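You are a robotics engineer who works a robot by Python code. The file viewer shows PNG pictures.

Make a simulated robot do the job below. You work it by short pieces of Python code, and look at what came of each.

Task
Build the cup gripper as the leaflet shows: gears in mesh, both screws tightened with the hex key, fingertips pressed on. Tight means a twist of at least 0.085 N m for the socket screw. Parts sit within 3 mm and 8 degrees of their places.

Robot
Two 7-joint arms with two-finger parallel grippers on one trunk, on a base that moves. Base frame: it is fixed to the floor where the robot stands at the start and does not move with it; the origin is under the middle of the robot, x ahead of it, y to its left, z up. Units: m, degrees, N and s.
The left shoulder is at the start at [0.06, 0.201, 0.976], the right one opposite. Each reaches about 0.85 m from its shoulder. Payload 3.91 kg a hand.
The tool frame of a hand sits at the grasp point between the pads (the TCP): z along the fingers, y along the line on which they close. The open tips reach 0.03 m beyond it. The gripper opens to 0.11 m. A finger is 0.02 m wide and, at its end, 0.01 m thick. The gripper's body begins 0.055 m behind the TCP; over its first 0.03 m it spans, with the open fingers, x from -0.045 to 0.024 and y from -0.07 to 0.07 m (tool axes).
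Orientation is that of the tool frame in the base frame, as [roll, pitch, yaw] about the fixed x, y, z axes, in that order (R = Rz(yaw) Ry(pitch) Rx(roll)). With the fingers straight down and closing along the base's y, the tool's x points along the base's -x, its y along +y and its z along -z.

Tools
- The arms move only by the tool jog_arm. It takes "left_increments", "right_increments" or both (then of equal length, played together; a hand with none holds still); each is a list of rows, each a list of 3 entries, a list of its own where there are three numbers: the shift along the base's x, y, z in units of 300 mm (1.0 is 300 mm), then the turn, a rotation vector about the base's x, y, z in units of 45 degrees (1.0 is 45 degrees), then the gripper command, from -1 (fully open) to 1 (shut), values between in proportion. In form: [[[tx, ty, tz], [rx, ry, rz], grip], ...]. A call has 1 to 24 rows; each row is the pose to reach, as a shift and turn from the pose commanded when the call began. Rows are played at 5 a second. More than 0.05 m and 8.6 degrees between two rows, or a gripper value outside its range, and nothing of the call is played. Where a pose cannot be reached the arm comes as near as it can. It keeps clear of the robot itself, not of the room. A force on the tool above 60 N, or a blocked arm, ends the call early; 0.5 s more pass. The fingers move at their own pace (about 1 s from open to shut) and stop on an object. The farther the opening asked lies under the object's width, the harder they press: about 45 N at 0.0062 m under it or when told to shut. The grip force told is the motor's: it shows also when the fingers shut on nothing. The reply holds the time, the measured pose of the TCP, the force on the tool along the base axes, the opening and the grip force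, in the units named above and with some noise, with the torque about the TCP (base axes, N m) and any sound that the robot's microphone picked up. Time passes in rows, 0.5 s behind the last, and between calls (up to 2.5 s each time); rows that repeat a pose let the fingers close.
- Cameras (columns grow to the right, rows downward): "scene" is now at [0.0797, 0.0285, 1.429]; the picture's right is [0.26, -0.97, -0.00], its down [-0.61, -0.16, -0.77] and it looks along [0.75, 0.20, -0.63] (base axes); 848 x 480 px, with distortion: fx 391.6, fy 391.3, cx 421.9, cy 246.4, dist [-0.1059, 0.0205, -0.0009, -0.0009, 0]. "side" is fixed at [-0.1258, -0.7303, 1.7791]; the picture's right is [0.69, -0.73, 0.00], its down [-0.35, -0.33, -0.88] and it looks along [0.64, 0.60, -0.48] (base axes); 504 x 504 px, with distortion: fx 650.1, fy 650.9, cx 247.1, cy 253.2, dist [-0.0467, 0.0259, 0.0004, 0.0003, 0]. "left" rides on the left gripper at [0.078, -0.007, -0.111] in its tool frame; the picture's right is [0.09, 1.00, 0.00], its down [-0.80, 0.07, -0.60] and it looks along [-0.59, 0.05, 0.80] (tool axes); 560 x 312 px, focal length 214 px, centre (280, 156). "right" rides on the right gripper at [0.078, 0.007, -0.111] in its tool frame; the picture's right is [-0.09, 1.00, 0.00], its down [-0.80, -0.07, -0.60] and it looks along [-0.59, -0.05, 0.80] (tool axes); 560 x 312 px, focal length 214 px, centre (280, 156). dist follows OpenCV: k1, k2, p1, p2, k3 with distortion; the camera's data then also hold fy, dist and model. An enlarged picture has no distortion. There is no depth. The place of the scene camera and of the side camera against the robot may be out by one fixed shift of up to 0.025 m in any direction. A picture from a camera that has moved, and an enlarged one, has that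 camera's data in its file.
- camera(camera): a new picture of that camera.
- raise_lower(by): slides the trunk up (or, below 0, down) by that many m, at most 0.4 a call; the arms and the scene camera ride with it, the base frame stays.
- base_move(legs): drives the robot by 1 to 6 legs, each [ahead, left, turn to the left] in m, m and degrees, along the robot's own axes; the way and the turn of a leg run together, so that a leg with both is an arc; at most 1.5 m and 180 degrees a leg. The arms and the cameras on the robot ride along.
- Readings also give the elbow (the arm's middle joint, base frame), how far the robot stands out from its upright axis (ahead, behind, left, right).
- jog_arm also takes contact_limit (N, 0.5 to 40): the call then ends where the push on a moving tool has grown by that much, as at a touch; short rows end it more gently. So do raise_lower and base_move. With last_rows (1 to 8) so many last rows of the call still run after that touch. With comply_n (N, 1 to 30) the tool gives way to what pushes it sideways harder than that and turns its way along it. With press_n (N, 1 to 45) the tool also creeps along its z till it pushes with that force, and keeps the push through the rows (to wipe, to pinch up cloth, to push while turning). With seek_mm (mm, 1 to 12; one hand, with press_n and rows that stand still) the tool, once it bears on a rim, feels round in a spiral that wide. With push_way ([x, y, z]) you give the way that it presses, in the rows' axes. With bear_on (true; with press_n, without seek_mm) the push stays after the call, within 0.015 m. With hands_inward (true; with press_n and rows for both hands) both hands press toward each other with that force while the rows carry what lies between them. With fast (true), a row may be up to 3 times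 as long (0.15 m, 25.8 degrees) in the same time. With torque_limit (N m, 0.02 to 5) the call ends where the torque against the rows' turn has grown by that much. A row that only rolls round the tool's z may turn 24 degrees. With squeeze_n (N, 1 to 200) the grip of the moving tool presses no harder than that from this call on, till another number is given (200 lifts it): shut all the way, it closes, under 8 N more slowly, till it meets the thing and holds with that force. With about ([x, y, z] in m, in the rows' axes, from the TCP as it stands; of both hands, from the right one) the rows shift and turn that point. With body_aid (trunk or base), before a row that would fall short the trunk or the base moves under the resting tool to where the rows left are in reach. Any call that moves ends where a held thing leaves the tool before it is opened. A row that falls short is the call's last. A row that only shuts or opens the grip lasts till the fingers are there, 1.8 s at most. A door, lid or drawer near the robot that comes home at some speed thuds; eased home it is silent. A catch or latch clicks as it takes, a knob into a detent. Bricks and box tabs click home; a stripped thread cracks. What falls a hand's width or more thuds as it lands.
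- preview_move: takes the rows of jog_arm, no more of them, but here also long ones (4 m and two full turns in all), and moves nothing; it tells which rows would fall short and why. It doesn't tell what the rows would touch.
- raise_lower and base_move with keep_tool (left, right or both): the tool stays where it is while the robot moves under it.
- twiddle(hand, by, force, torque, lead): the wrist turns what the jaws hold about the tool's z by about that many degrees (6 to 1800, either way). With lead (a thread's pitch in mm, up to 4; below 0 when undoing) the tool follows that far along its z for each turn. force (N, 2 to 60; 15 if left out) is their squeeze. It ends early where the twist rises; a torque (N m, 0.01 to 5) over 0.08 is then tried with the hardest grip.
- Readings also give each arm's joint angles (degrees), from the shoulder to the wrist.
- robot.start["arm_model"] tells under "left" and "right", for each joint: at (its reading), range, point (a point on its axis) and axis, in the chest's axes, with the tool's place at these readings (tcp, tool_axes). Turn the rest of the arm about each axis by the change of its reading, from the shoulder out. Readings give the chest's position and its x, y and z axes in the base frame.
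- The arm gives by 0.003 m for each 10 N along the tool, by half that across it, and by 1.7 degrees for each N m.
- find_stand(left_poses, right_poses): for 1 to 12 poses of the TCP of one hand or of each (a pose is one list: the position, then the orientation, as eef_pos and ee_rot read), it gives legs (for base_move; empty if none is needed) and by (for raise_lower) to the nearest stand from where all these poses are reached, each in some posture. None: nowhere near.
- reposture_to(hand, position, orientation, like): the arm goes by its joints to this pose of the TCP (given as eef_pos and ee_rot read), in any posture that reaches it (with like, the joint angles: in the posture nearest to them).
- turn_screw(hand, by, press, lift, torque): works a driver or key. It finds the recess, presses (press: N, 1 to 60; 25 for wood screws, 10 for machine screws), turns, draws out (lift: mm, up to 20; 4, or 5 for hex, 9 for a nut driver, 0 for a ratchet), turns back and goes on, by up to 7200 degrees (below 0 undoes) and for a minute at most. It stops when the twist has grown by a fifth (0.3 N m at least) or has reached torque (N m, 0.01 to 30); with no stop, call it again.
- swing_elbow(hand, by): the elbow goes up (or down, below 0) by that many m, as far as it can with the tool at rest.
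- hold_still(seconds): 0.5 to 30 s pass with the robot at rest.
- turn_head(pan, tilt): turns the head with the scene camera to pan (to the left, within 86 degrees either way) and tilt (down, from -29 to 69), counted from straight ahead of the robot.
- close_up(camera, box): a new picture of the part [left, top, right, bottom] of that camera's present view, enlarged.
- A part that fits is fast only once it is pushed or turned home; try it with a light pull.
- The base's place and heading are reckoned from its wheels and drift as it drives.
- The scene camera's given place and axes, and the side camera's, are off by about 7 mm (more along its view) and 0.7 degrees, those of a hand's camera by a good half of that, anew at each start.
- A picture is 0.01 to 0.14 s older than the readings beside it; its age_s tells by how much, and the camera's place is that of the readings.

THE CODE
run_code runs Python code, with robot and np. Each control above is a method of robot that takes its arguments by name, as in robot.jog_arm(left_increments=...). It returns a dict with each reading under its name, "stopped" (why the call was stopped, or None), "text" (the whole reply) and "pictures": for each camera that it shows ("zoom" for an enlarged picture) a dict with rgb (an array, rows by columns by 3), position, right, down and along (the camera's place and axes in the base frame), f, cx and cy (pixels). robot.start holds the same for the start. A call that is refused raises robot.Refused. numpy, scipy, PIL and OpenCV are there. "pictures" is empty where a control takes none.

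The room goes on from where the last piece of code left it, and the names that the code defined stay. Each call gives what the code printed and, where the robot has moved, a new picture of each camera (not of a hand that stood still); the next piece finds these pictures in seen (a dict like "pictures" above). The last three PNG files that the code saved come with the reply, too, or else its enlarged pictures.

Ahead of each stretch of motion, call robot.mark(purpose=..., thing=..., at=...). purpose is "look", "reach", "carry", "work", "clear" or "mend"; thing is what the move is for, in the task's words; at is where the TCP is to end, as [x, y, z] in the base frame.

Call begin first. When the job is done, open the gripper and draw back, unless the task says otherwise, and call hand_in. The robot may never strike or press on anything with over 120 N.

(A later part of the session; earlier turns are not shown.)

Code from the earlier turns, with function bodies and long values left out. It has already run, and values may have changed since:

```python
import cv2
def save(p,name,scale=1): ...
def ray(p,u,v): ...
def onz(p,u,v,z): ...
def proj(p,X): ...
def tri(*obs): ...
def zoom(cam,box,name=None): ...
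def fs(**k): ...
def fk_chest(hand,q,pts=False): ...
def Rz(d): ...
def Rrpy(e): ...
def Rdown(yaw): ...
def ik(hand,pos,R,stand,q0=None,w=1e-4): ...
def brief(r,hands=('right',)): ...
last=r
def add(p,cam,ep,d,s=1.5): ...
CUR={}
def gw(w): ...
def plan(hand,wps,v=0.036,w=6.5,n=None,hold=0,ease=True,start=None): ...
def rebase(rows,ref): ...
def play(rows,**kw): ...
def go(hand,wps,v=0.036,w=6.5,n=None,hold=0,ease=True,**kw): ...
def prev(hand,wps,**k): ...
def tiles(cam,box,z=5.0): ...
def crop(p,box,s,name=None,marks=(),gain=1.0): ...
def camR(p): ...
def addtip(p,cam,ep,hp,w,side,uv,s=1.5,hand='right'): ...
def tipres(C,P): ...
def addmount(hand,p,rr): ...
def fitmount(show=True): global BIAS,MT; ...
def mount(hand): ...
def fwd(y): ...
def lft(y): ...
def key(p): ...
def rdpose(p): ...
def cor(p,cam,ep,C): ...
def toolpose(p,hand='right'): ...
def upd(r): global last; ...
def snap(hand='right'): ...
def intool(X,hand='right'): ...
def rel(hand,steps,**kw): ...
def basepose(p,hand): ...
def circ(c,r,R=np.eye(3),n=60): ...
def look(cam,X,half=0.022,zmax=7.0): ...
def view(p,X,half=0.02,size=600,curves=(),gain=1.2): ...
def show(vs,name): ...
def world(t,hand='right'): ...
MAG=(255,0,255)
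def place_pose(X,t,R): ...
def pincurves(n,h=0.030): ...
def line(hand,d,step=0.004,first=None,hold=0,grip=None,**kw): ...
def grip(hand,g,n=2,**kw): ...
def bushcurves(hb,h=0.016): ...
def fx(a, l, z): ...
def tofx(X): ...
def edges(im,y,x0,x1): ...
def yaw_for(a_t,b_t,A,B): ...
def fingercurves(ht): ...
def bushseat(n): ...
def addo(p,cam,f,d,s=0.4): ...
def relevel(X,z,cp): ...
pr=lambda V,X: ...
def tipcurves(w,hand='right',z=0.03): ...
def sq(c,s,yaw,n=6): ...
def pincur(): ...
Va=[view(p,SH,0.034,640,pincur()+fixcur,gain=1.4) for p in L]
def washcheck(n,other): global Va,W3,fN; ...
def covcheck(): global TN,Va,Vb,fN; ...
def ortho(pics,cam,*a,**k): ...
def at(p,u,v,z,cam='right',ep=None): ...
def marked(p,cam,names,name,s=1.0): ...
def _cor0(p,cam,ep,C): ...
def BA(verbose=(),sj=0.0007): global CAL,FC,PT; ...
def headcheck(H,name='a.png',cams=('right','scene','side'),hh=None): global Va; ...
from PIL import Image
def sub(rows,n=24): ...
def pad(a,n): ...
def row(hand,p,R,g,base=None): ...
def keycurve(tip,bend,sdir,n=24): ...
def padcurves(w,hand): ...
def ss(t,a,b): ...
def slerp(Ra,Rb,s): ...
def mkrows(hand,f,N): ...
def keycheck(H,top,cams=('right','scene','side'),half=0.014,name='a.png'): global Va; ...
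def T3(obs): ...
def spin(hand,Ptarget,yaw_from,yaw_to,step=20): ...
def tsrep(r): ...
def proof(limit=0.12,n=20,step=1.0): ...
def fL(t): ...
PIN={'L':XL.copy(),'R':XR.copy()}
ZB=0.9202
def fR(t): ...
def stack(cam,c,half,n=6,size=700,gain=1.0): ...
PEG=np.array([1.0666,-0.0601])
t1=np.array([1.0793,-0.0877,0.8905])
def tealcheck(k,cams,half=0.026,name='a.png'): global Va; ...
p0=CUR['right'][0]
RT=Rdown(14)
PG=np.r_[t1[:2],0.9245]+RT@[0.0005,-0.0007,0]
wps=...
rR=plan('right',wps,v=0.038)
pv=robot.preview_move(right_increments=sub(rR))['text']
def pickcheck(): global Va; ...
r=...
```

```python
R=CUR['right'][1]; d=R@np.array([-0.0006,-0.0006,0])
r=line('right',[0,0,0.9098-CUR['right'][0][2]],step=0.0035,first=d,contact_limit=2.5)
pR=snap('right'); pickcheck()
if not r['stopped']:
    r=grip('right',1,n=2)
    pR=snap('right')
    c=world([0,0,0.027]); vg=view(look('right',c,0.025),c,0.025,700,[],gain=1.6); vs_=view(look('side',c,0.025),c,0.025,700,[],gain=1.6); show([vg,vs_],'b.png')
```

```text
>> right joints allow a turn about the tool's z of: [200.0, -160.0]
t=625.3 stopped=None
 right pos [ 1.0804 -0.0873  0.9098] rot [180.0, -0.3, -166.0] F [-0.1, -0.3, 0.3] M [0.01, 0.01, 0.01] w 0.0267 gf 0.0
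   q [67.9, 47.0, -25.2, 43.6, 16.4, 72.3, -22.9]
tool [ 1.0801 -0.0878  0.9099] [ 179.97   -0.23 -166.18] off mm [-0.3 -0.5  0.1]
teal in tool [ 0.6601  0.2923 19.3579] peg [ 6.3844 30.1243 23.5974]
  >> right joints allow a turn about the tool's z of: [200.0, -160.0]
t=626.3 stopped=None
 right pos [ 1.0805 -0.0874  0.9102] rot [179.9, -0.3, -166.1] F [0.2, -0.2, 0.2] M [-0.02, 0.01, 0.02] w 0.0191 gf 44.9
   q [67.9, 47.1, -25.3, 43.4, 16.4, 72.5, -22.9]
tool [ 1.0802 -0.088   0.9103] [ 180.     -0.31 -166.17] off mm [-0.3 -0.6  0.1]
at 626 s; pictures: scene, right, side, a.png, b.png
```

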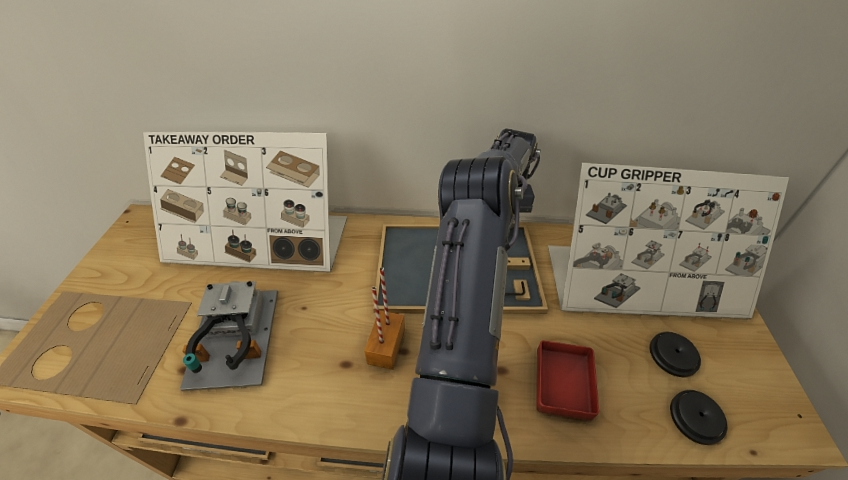

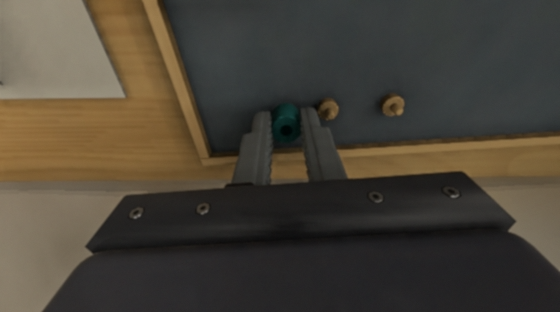

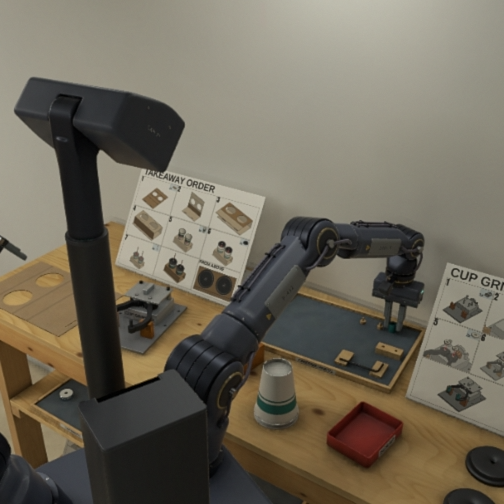

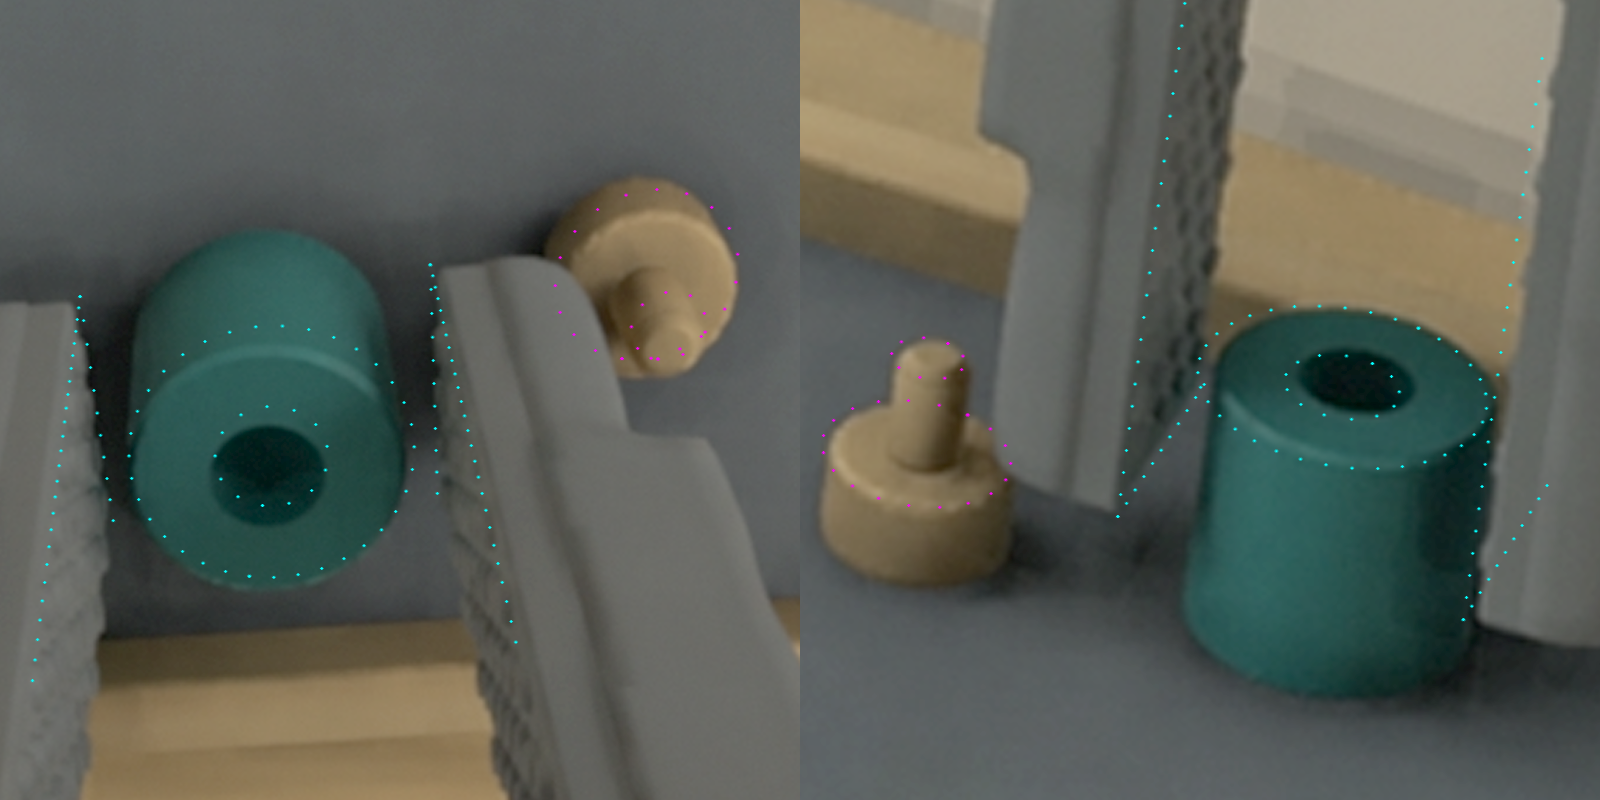

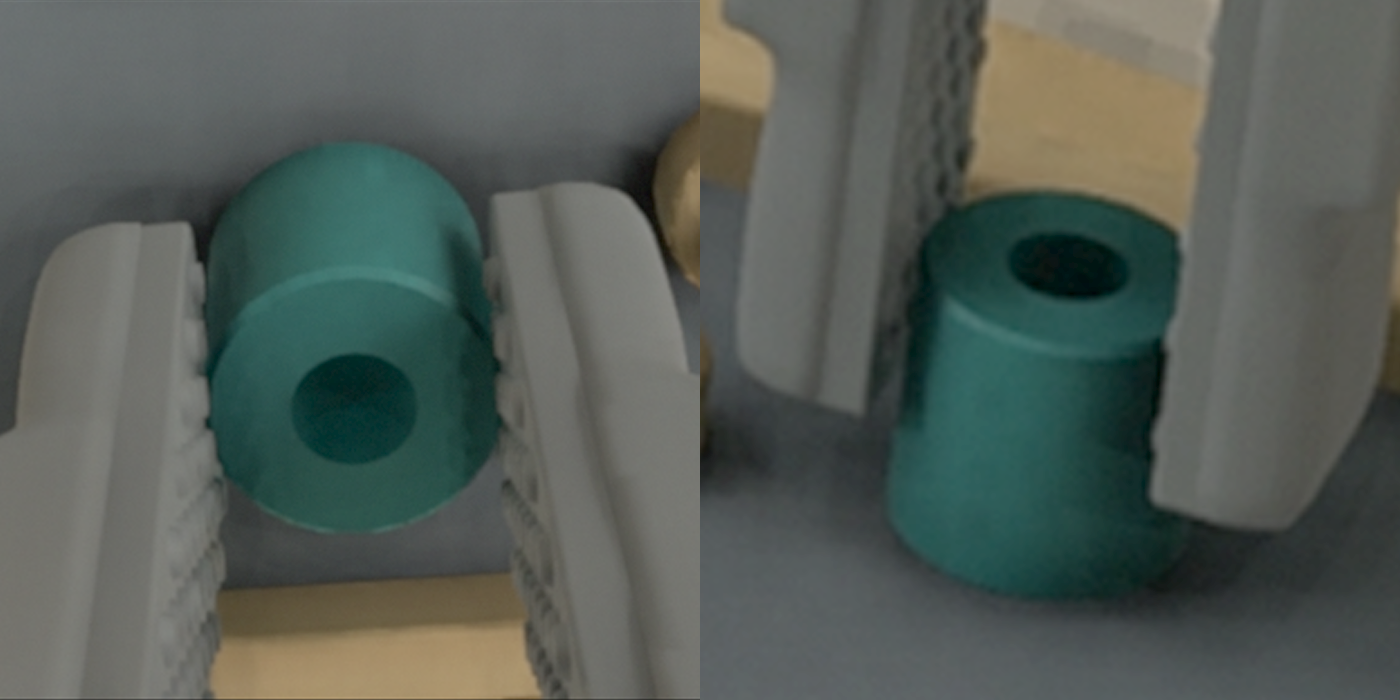

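```python
top=at(vg,354,409,0.8905); TT=intool(np.r_[top[:2],0.8697]); print('bottom centre in tool',TT); TT[1]=0
c=PIN['R']-[0,0,0.008]
VR=[view(look(cam,c,0.022),c,0.02,600,[circ(PIN['R'],0.0028,n=16),(circ(np.r_[PIN['R'][:2],ZB],0.009,n=30),MAG)],gain=2.2) for cam in('scene','side')]
c=np.r_[PIN['L'][:2],0.925]; snap('left')
VR.append(view(look('scene',c,0.028),c,0.025,600,[],gain=2.0)); show(VR,'b.png')
p0=CUR['right'][0]; RP=Rdown(20)
PP=place_pose(PIN['R']+[0.0002,0.0012,0.0035],TT,RP)
wps=[(p0+[0,0,0.035],None,None),([0.99,-0.02,1.03],None,None),([0.86,0.18,1.085],None,None),([0.71,0.295,1.07],RP,None),(PP+[0.004,-0.002,0.03],RP,None),(PP,RP,None)]
rR=plan('right',wps,v=0.038); print(len(rR))
pv=robot.preview_move(right_increments=sub(rR))['text']; print(pv)
if pv.startswith('every'):
    robot.mark(purpose='carry',thing='teal fingertip',at=PP.tolist())
    r=play({'right':rR}); brief(r)
    pR=snap('right'); tealcheck('R',('right','scene','side'))
```

```text
bottom centre in tool [-0.0008  0.      0.0405]
tool [0.3296 0.3594 1.1613] [-139.48   10.42  -81.06] off mm [-0.1 -0.7 -0.4]
26
every row is in reach
  >> right joints allow a turn about the tool's z of: [170.0, -260.0]
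  >> right joints allow a turn about the tool's z of: [170.0, -260.0]
t=632.9 stopped=None
 right pos [0.6088 0.3322 0.9824] rot [179.9, 0.0, -159.9] F [0.0, 0.5, 1.3] M [0.0, -0.01, 0.04] w 0.0191 gf 45.0
   q [-10.9, 28.1, -12.6, 98.1, -17.2, 55.3, 65.3]
tool [0.6082 0.3316 0.9822] [ 179.9    -0.04 -159.96] off mm [-0.6 -0.6 -0.2]
bottom - pin top [0.1 0.5 4.2] gap to boss 21.5
at 633 s; pictures: scene, right, side, b.png, a.png
```

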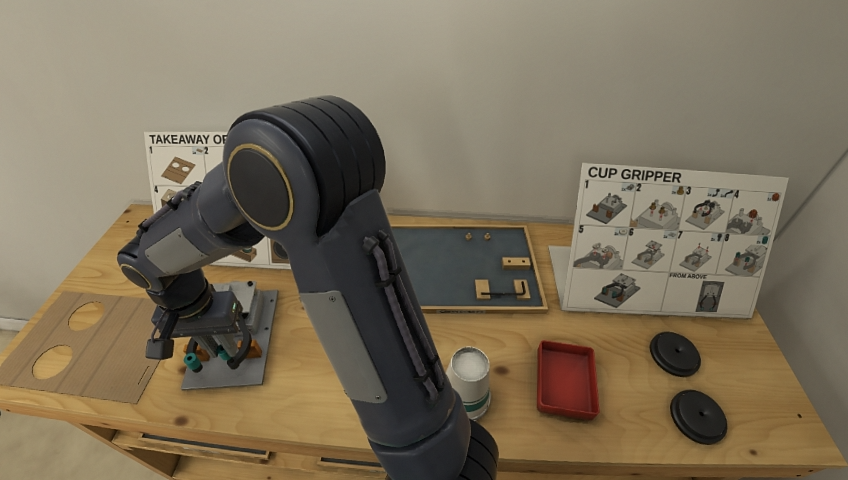

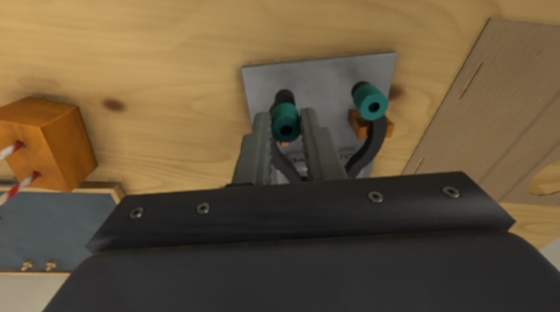

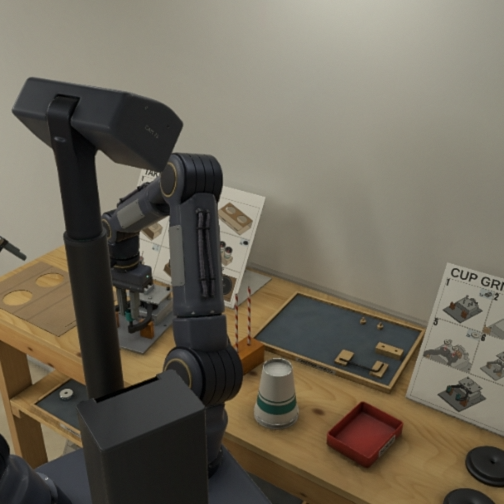

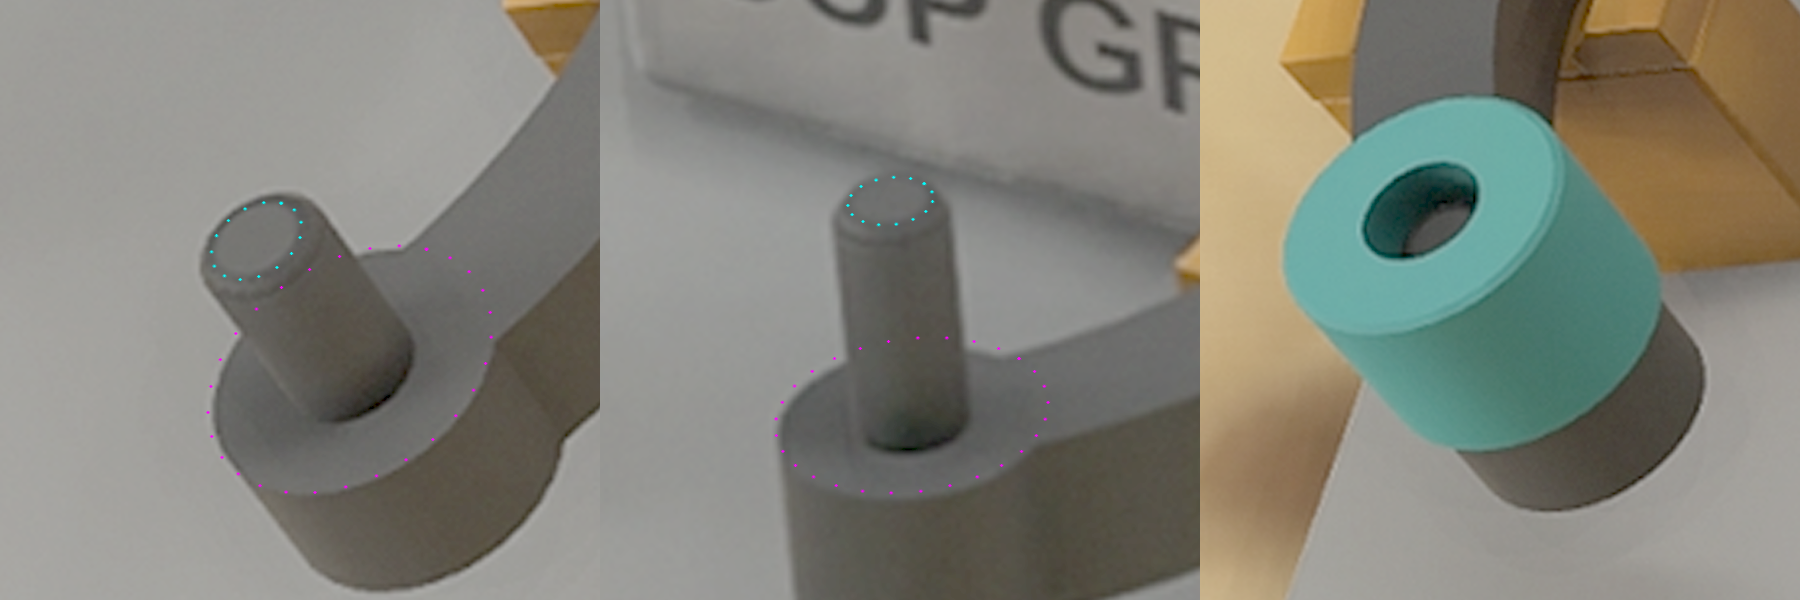

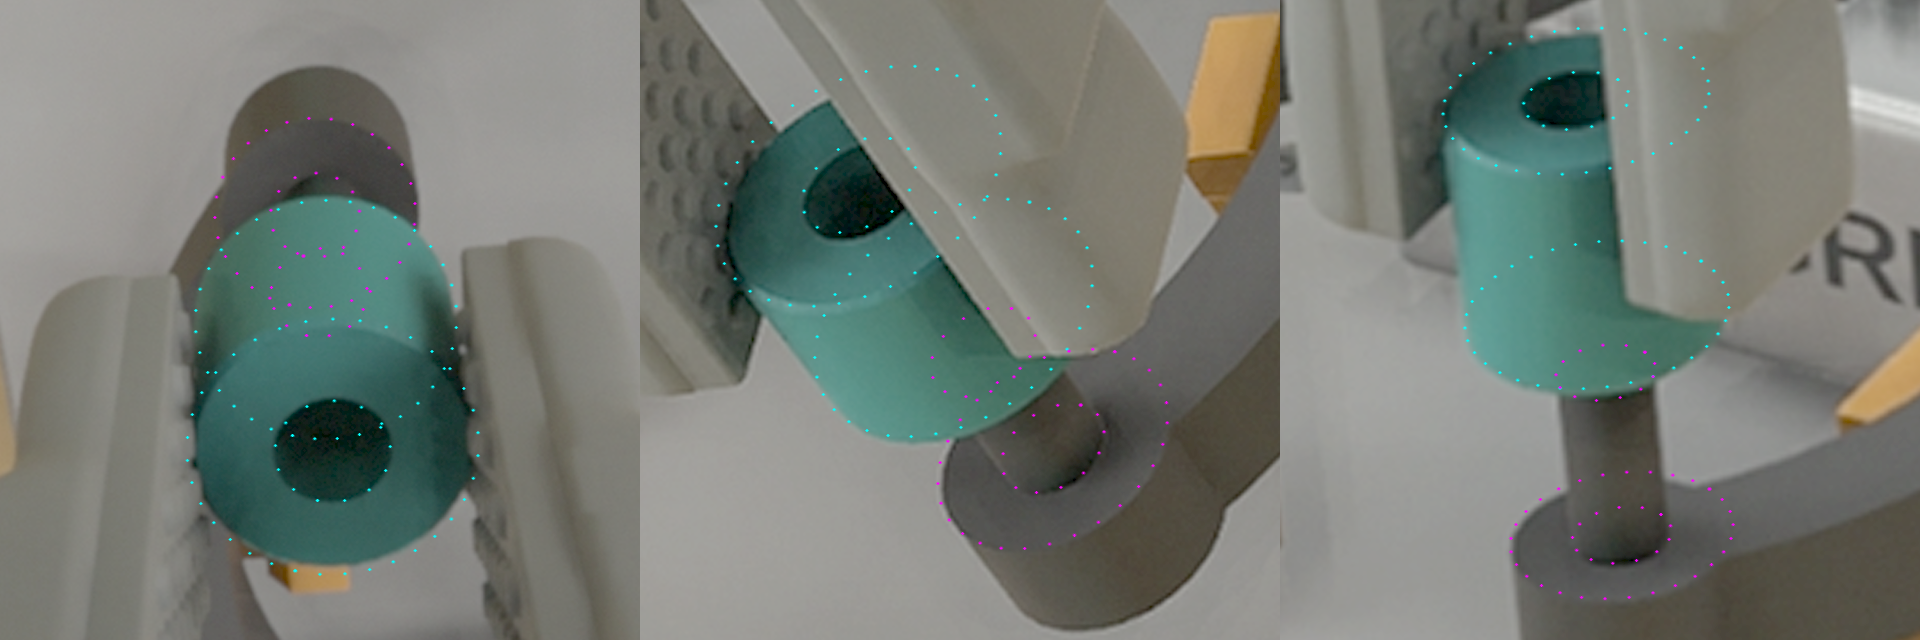

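```python
robot.mark(purpose='work',thing='teal fingertip',at=place_pose(np.r_[PIN['R'][:2],0.9186],TT,RP).tolist())
r=line('right',[0,0,-0.018],step=0.003,first=[0.0001,-0.0002,0],contact_limit=4)
pR=snap('right'); gap=world(TT)[2]-ZB; print('gap',gap)
if gap<0.0125:
    r=rel('right',[([0,0,0],None,None)]*9,press_n=25); print(r.get('right_mean force'))
    pR=snap('right')
tealcheck('R',('right','scene','side'))
```

```text
>> right joints allow a turn about the tool's z of: [170.0, -260.0] | stopped in row 6 (right hand): the force on the tool changed by as much as was asked; the commanded pose now lies on the row's line, as far along as the tool got
t=634.6 stopped=stopped in row 6 (right hand): the force on the tool changed by as much as was asked; the commanded pose now lies on the row's line, as far along as the tool got
 right pos [0.6085 0.332  0.9696] rot [180.0, 0.0, -159.9] F [1.0, 0.0, 0.1] M [0.03, -0.01, 0.0] w 0.0191 gf 45.0
   q [-10.5, 29.4, -12.8, 98.7, -17.2, 53.4, 65.4]
tool [0.6087 0.3314 0.9698] [ 179.89    0.04 -160.01] off mm [ 0.2 -0.6  0.2]
gap 0.009079983317047291
  >> right joints allow a turn about the tool's z of: [170.0, -270.0] | heard: snap
t=636.7 stopped=None
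 right pos [0.6069 0.3338 0.957 ] rot [-180.0, 0.5, -159.9] F [-0.4, -1.8, 23.1] M [-0.21, -0.13, -0.05] w 0.0191 gf 44.9
   q [-10.4, 30.9, -13.2, 99.1, -17.7, 51.4, 65.8]
[-0.25, -0.91, 16.13]
tool [0.6069 0.3336 0.9575] [-179.95    0.52 -159.93] off mm [ 0.  -0.2  0.5]
bottom - pin top [ -0.8   2.5 -20.5] gap to boss -3.3
at 637 s; pictures: scene, right, side, a.png
```

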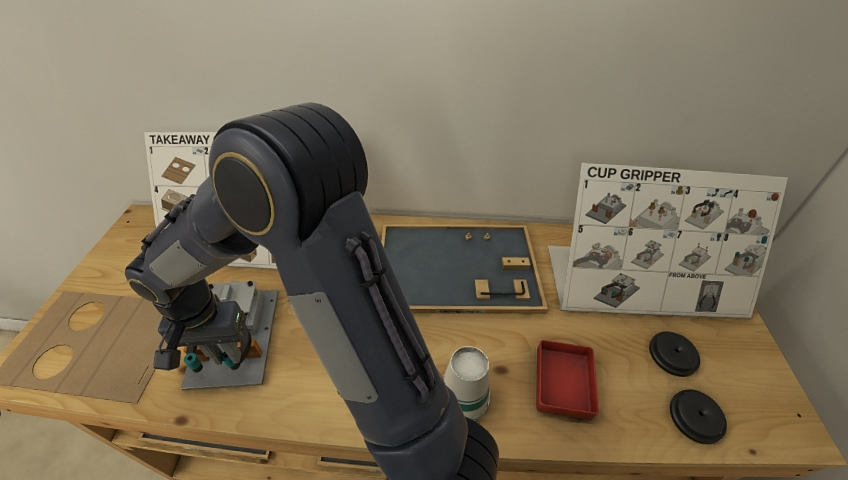

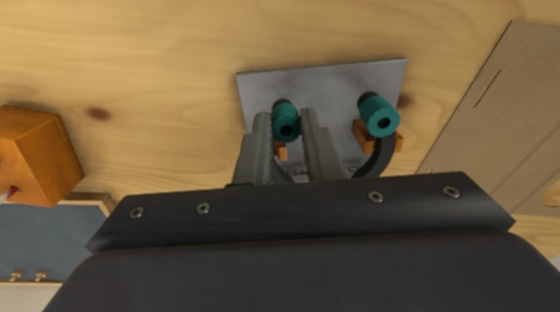

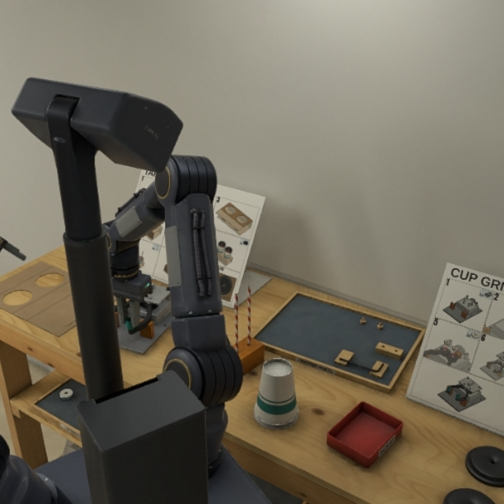

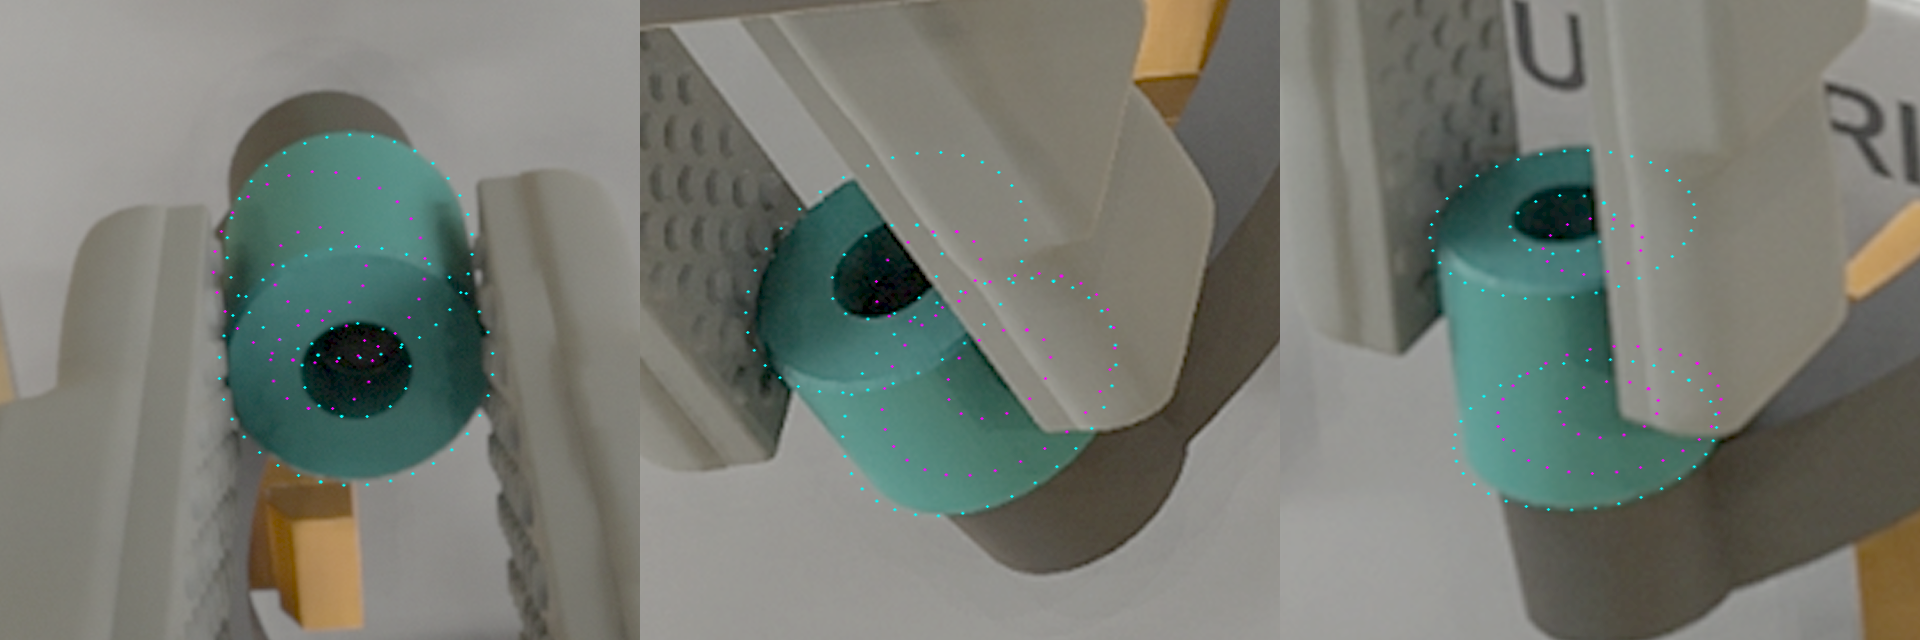

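```python
PE=np.array([0.66,0.25,1.13])
robot.mark(purpose='clear',thing='teal fingertip',at=PE.tolist())
r=rel('right',[([0,0,0],None,None)]*4,press_n=1.5)
r=grip('right',gw(0.036),n=1)
pR=snap('right'); tealcheck('R',('right','scene','side'))
```

```text
>> right joints allow a turn about the tool's z of: [170.0, -260.0]
t=637.7 stopped=None
 right pos [0.6079 0.333  0.9591] rot [179.9, 0.3, -159.8] F [-0.1, 0.2, 2.5] M [-0.04, -0.03, 0.03] w 0.0191 gf 44.7
   q [-10.3, 30.5, -13.1, 99.4, -17.5, 51.4, 65.6]
  >> right joints allow a turn about the tool's z of: [170.0, -260.0]
t=638.6 stopped=None
 right pos [0.6076 0.3325 0.9588] rot [-180.0, 0.2, -159.8] F [-0.1, -0.4, 0.9] M [-0.04, 0.03, 0.0] w 0.0358 gf 0.1
   q [-10.4, 30.5, -13.1, 99.5, -17.5, 51.4, 65.6]
tool [0.6073 0.3322 0.9584] [-179.99    0.22 -159.9 ] off mm [-0.3 -0.3 -0.4]
bottom - pin top [ -0.6   1.1 -19.6] gap to boss -2.3
at 639 s; pictures: scene, right, side, a.png
```

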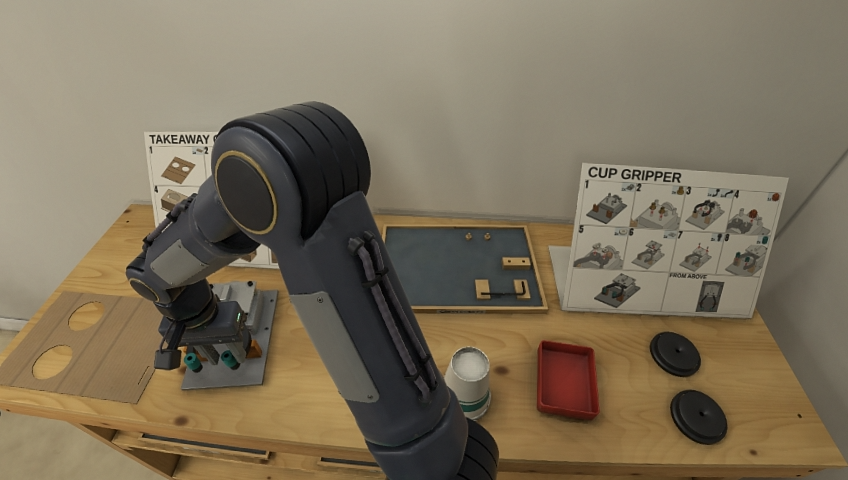

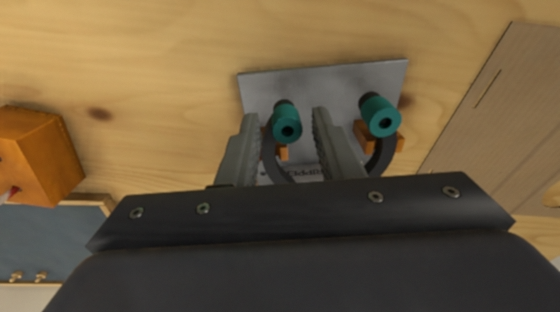

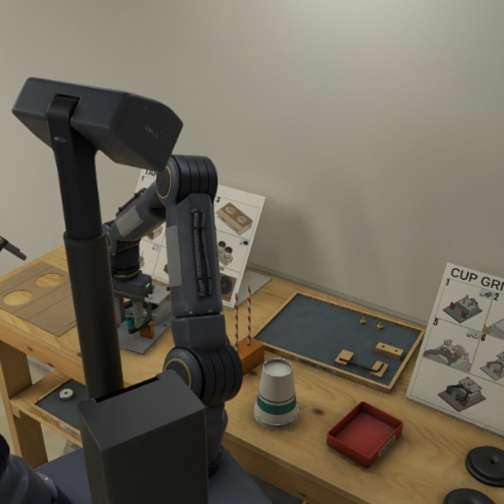

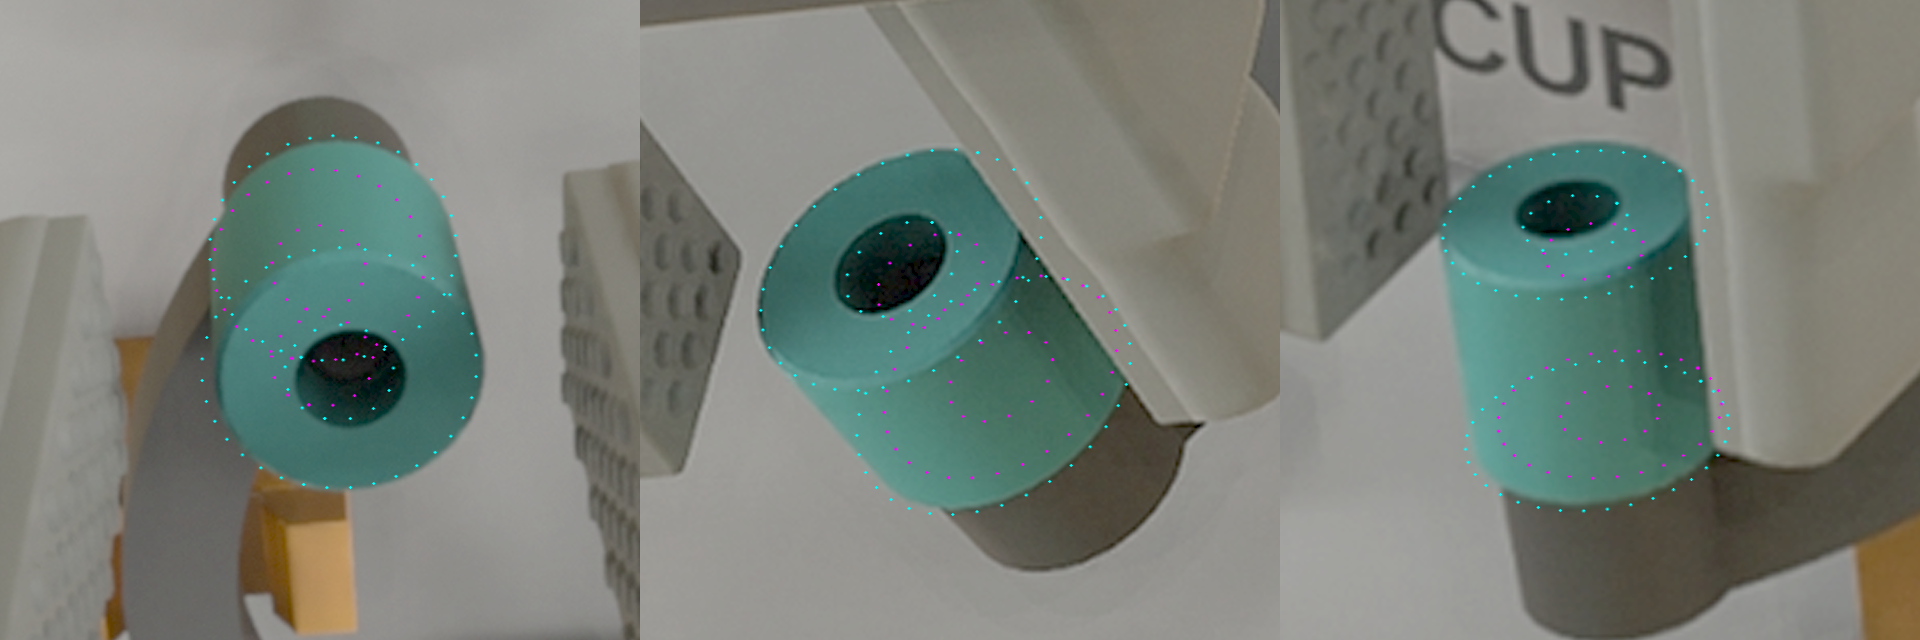

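```python
c=fx(-0.03,-0.01,0.915)
zs=look('side',fx(-0.05,-0.02,0.915),0.06); Image.fromarray(zs['rgb']).resize((1008,1008),Image.LANCZOS).point(lambda x:min(255,int(255*(x/255)**0.6))).save('a.png')
zl=robot.camera(camera='left')['pictures']['left']; Image.fromarray(zl['rgb']).resize((1120,624),Image.LANCZOS).point(lambda x:min(255,int(255*(x/255)**0.6))).save('b.png')
```

```text
at 639 s; pictures: a.png, b.png
```

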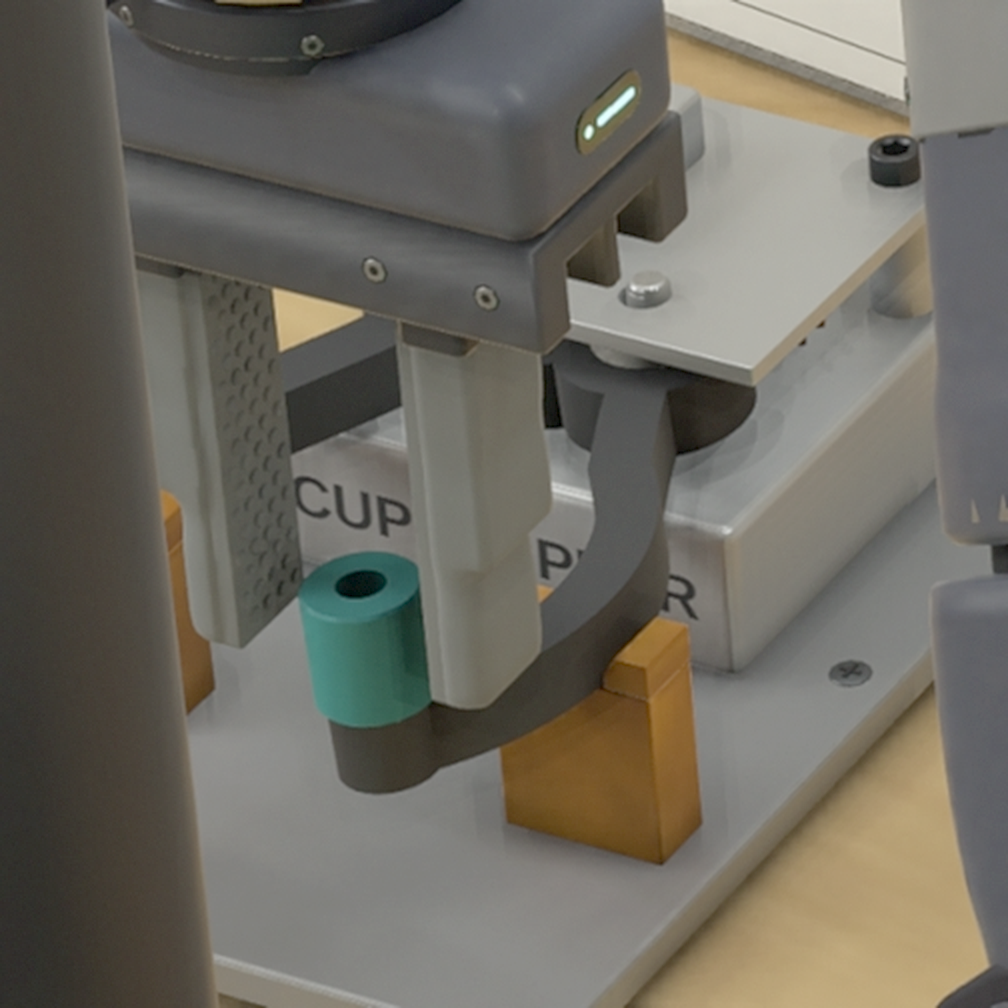

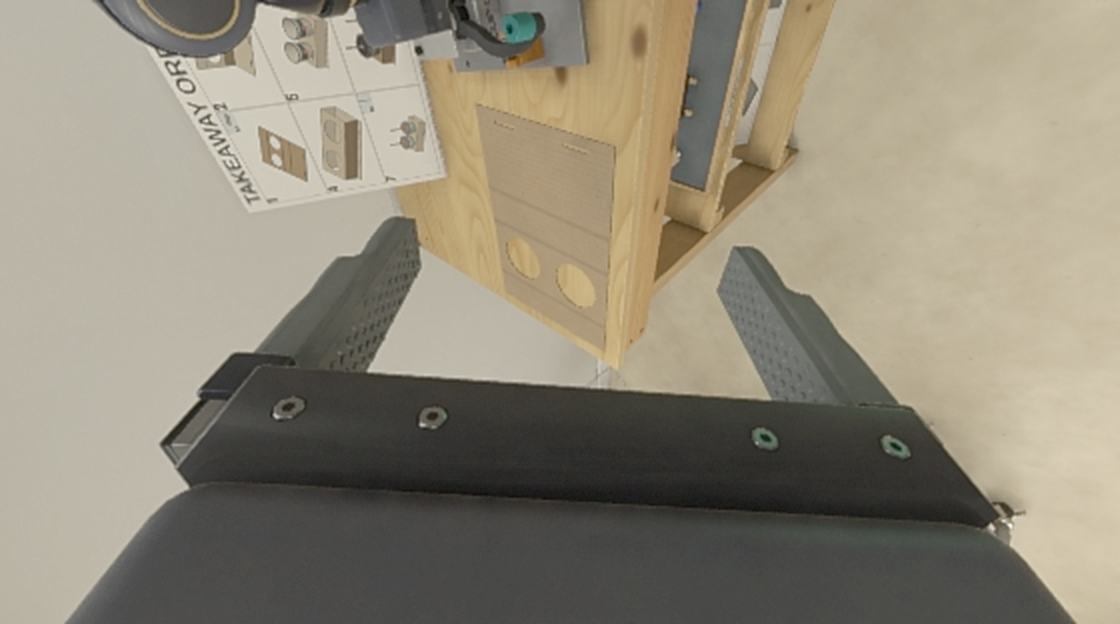

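```python
pinR=np.array([0.7088,0.3821,0.9317]); pinL=np.array([0.6957,0.4199,0.9317])
c=np.r_[pinR[:2],0.915]
cur=[(circ(np.r_[pinR[:2],0.9186],0.0175,n=50),MAG),(circ(np.r_[pinR[:2],0.9066],0.0175,n=50),(0,255,255)),(circ(pinR,0.003,n=12),MAG)]
a=stack('side',c,0.028,n=4,size=900,gain=1.5)
b=view(look('side',c,0.028),c,0.028,900,cur,gain=2.0)
show([a,b],'a.png')
c=np.r_[PIN['R'][:2],0.922]
vert=[(np.linspace(np.r_[PIN['R'][:2],0.906]+s*r_*np.array([0.69,-0.73,0]),np.r_[PIN['R'][:2],0.94]+s*r_*np.array([0.69,-0.73,0]),18),MAG) for s in(-1,1) for r_ in(0.012,)]
a=view(look('side',c,0.024),c,0.022,900,vert,gain=2.0); b=view(look('scene',c,0.024),c,0.022,900,[(np.linspace(np.r_[PIN['R'][:2],0.906]+s*0.012*fwd(135),np.r_[PIN['R'][:2],0.94]+s*0.012*fwd(135),18),MAG) for s in(-1,1)],gain=2.0)
show([a,b],'b.png'); Vt=[a,b]
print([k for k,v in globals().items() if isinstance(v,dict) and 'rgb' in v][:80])
```

```text
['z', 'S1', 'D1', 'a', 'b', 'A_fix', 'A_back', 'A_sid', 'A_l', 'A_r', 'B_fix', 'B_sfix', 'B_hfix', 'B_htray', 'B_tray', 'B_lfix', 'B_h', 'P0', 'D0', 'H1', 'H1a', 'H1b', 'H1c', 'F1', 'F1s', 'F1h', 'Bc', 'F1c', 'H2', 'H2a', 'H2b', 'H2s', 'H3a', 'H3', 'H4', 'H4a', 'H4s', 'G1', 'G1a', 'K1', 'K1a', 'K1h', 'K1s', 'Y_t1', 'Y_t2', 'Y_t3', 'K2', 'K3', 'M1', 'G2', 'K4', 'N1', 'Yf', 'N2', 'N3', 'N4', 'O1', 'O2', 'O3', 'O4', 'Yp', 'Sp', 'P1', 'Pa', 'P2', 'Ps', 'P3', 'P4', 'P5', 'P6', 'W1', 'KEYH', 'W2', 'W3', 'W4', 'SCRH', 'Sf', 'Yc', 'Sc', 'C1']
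at 639 s; pictures: a.png, b.png
```

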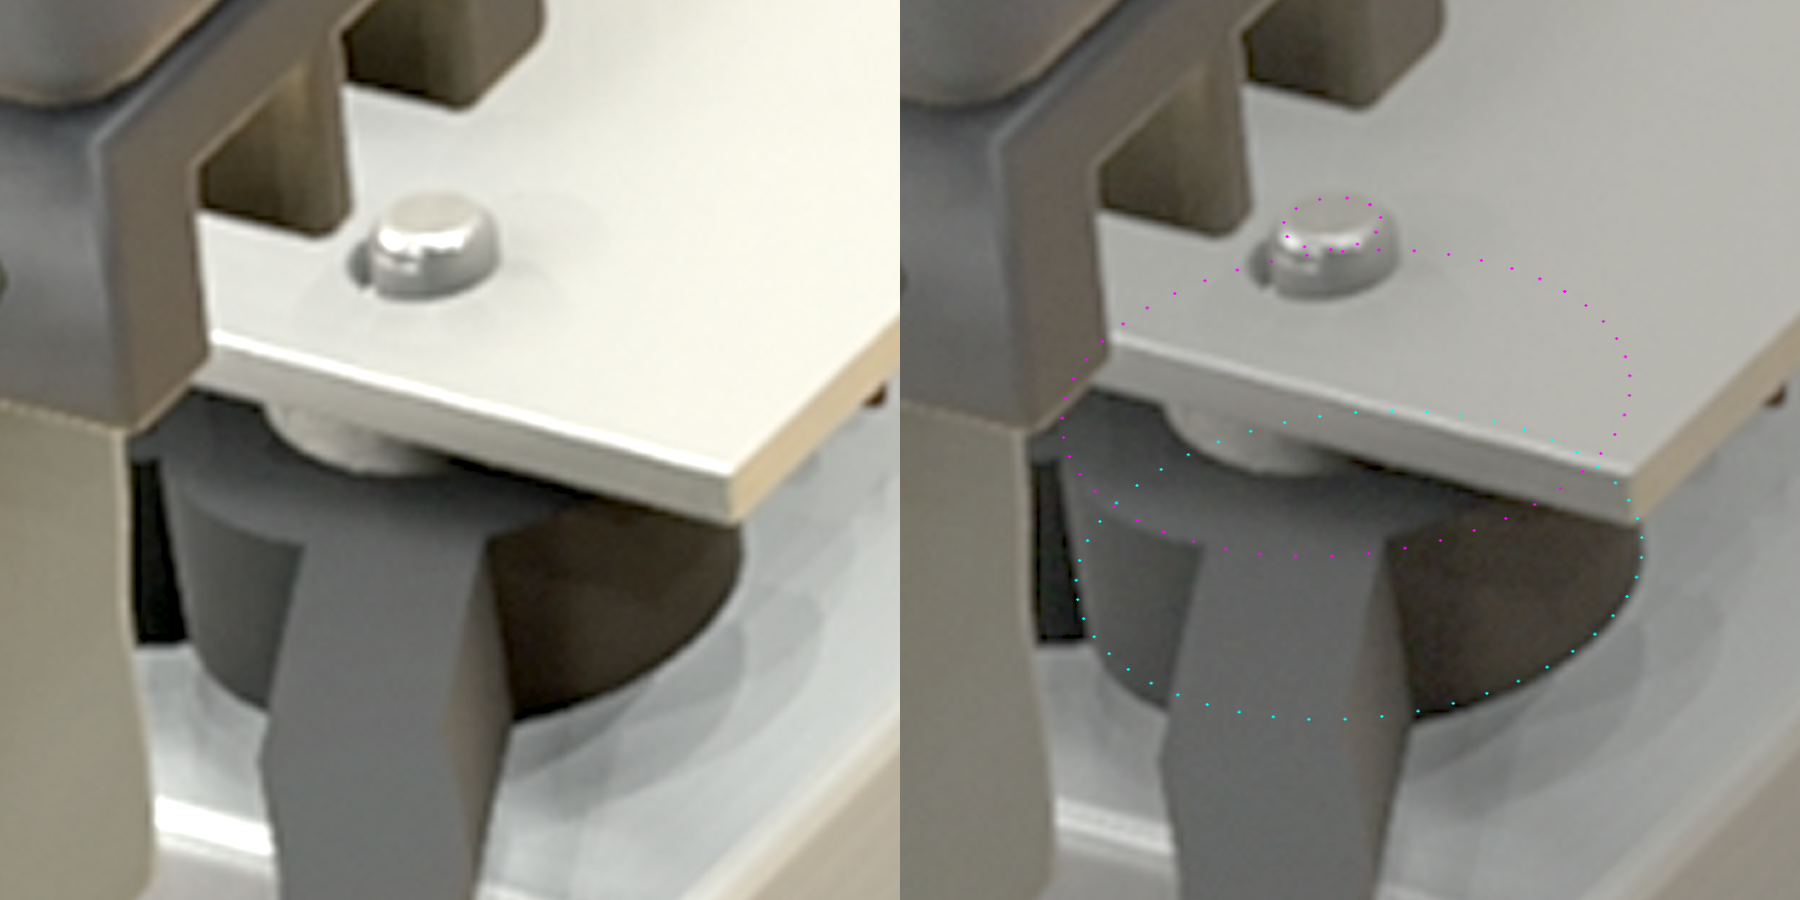

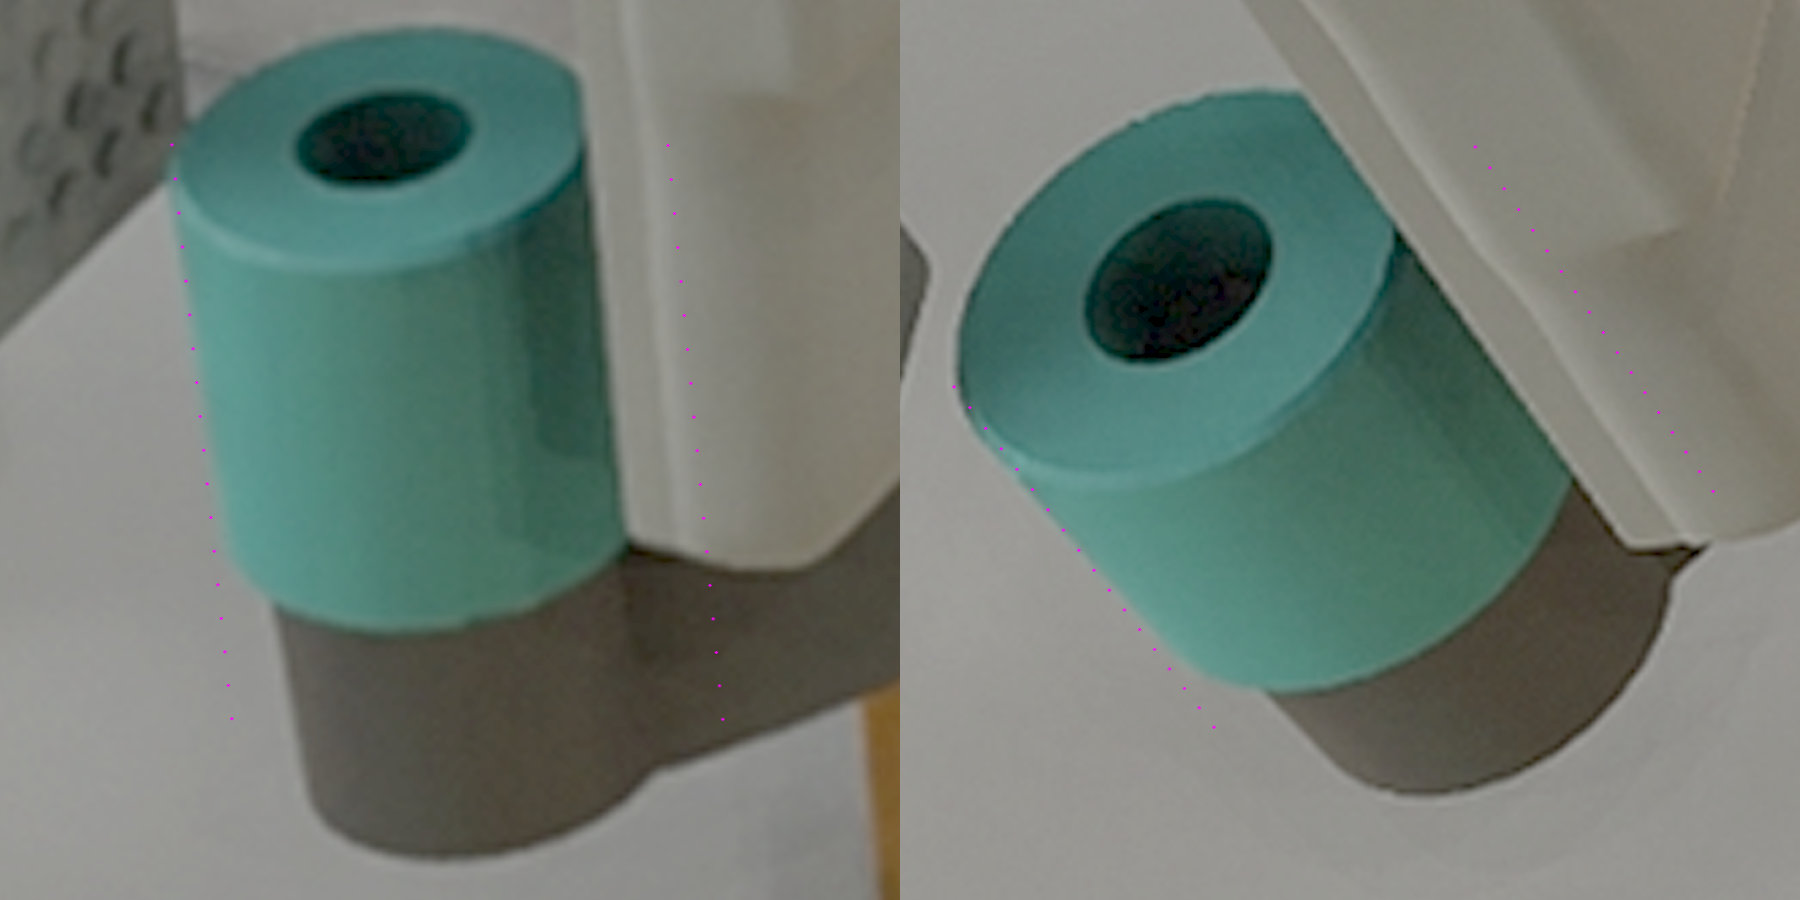

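```python
zs=[zoom('scene',[676,277,747,317]) for i in range(4)]
im=np.mean([z['rgb'].astype(float) for z in zs],0); im=(255*np.clip(im/170,0,1)**0.9).astype(np.uint8)
LF=cv2.resize(im,None,fx=2,fy=2,interpolation=cv2.INTER_CUBIC); Image.fromarray(LF).save('a.png'); print(LF.shape)
```

```text
(964, 1696, 3)
at 639 s; pictures: a.png
```

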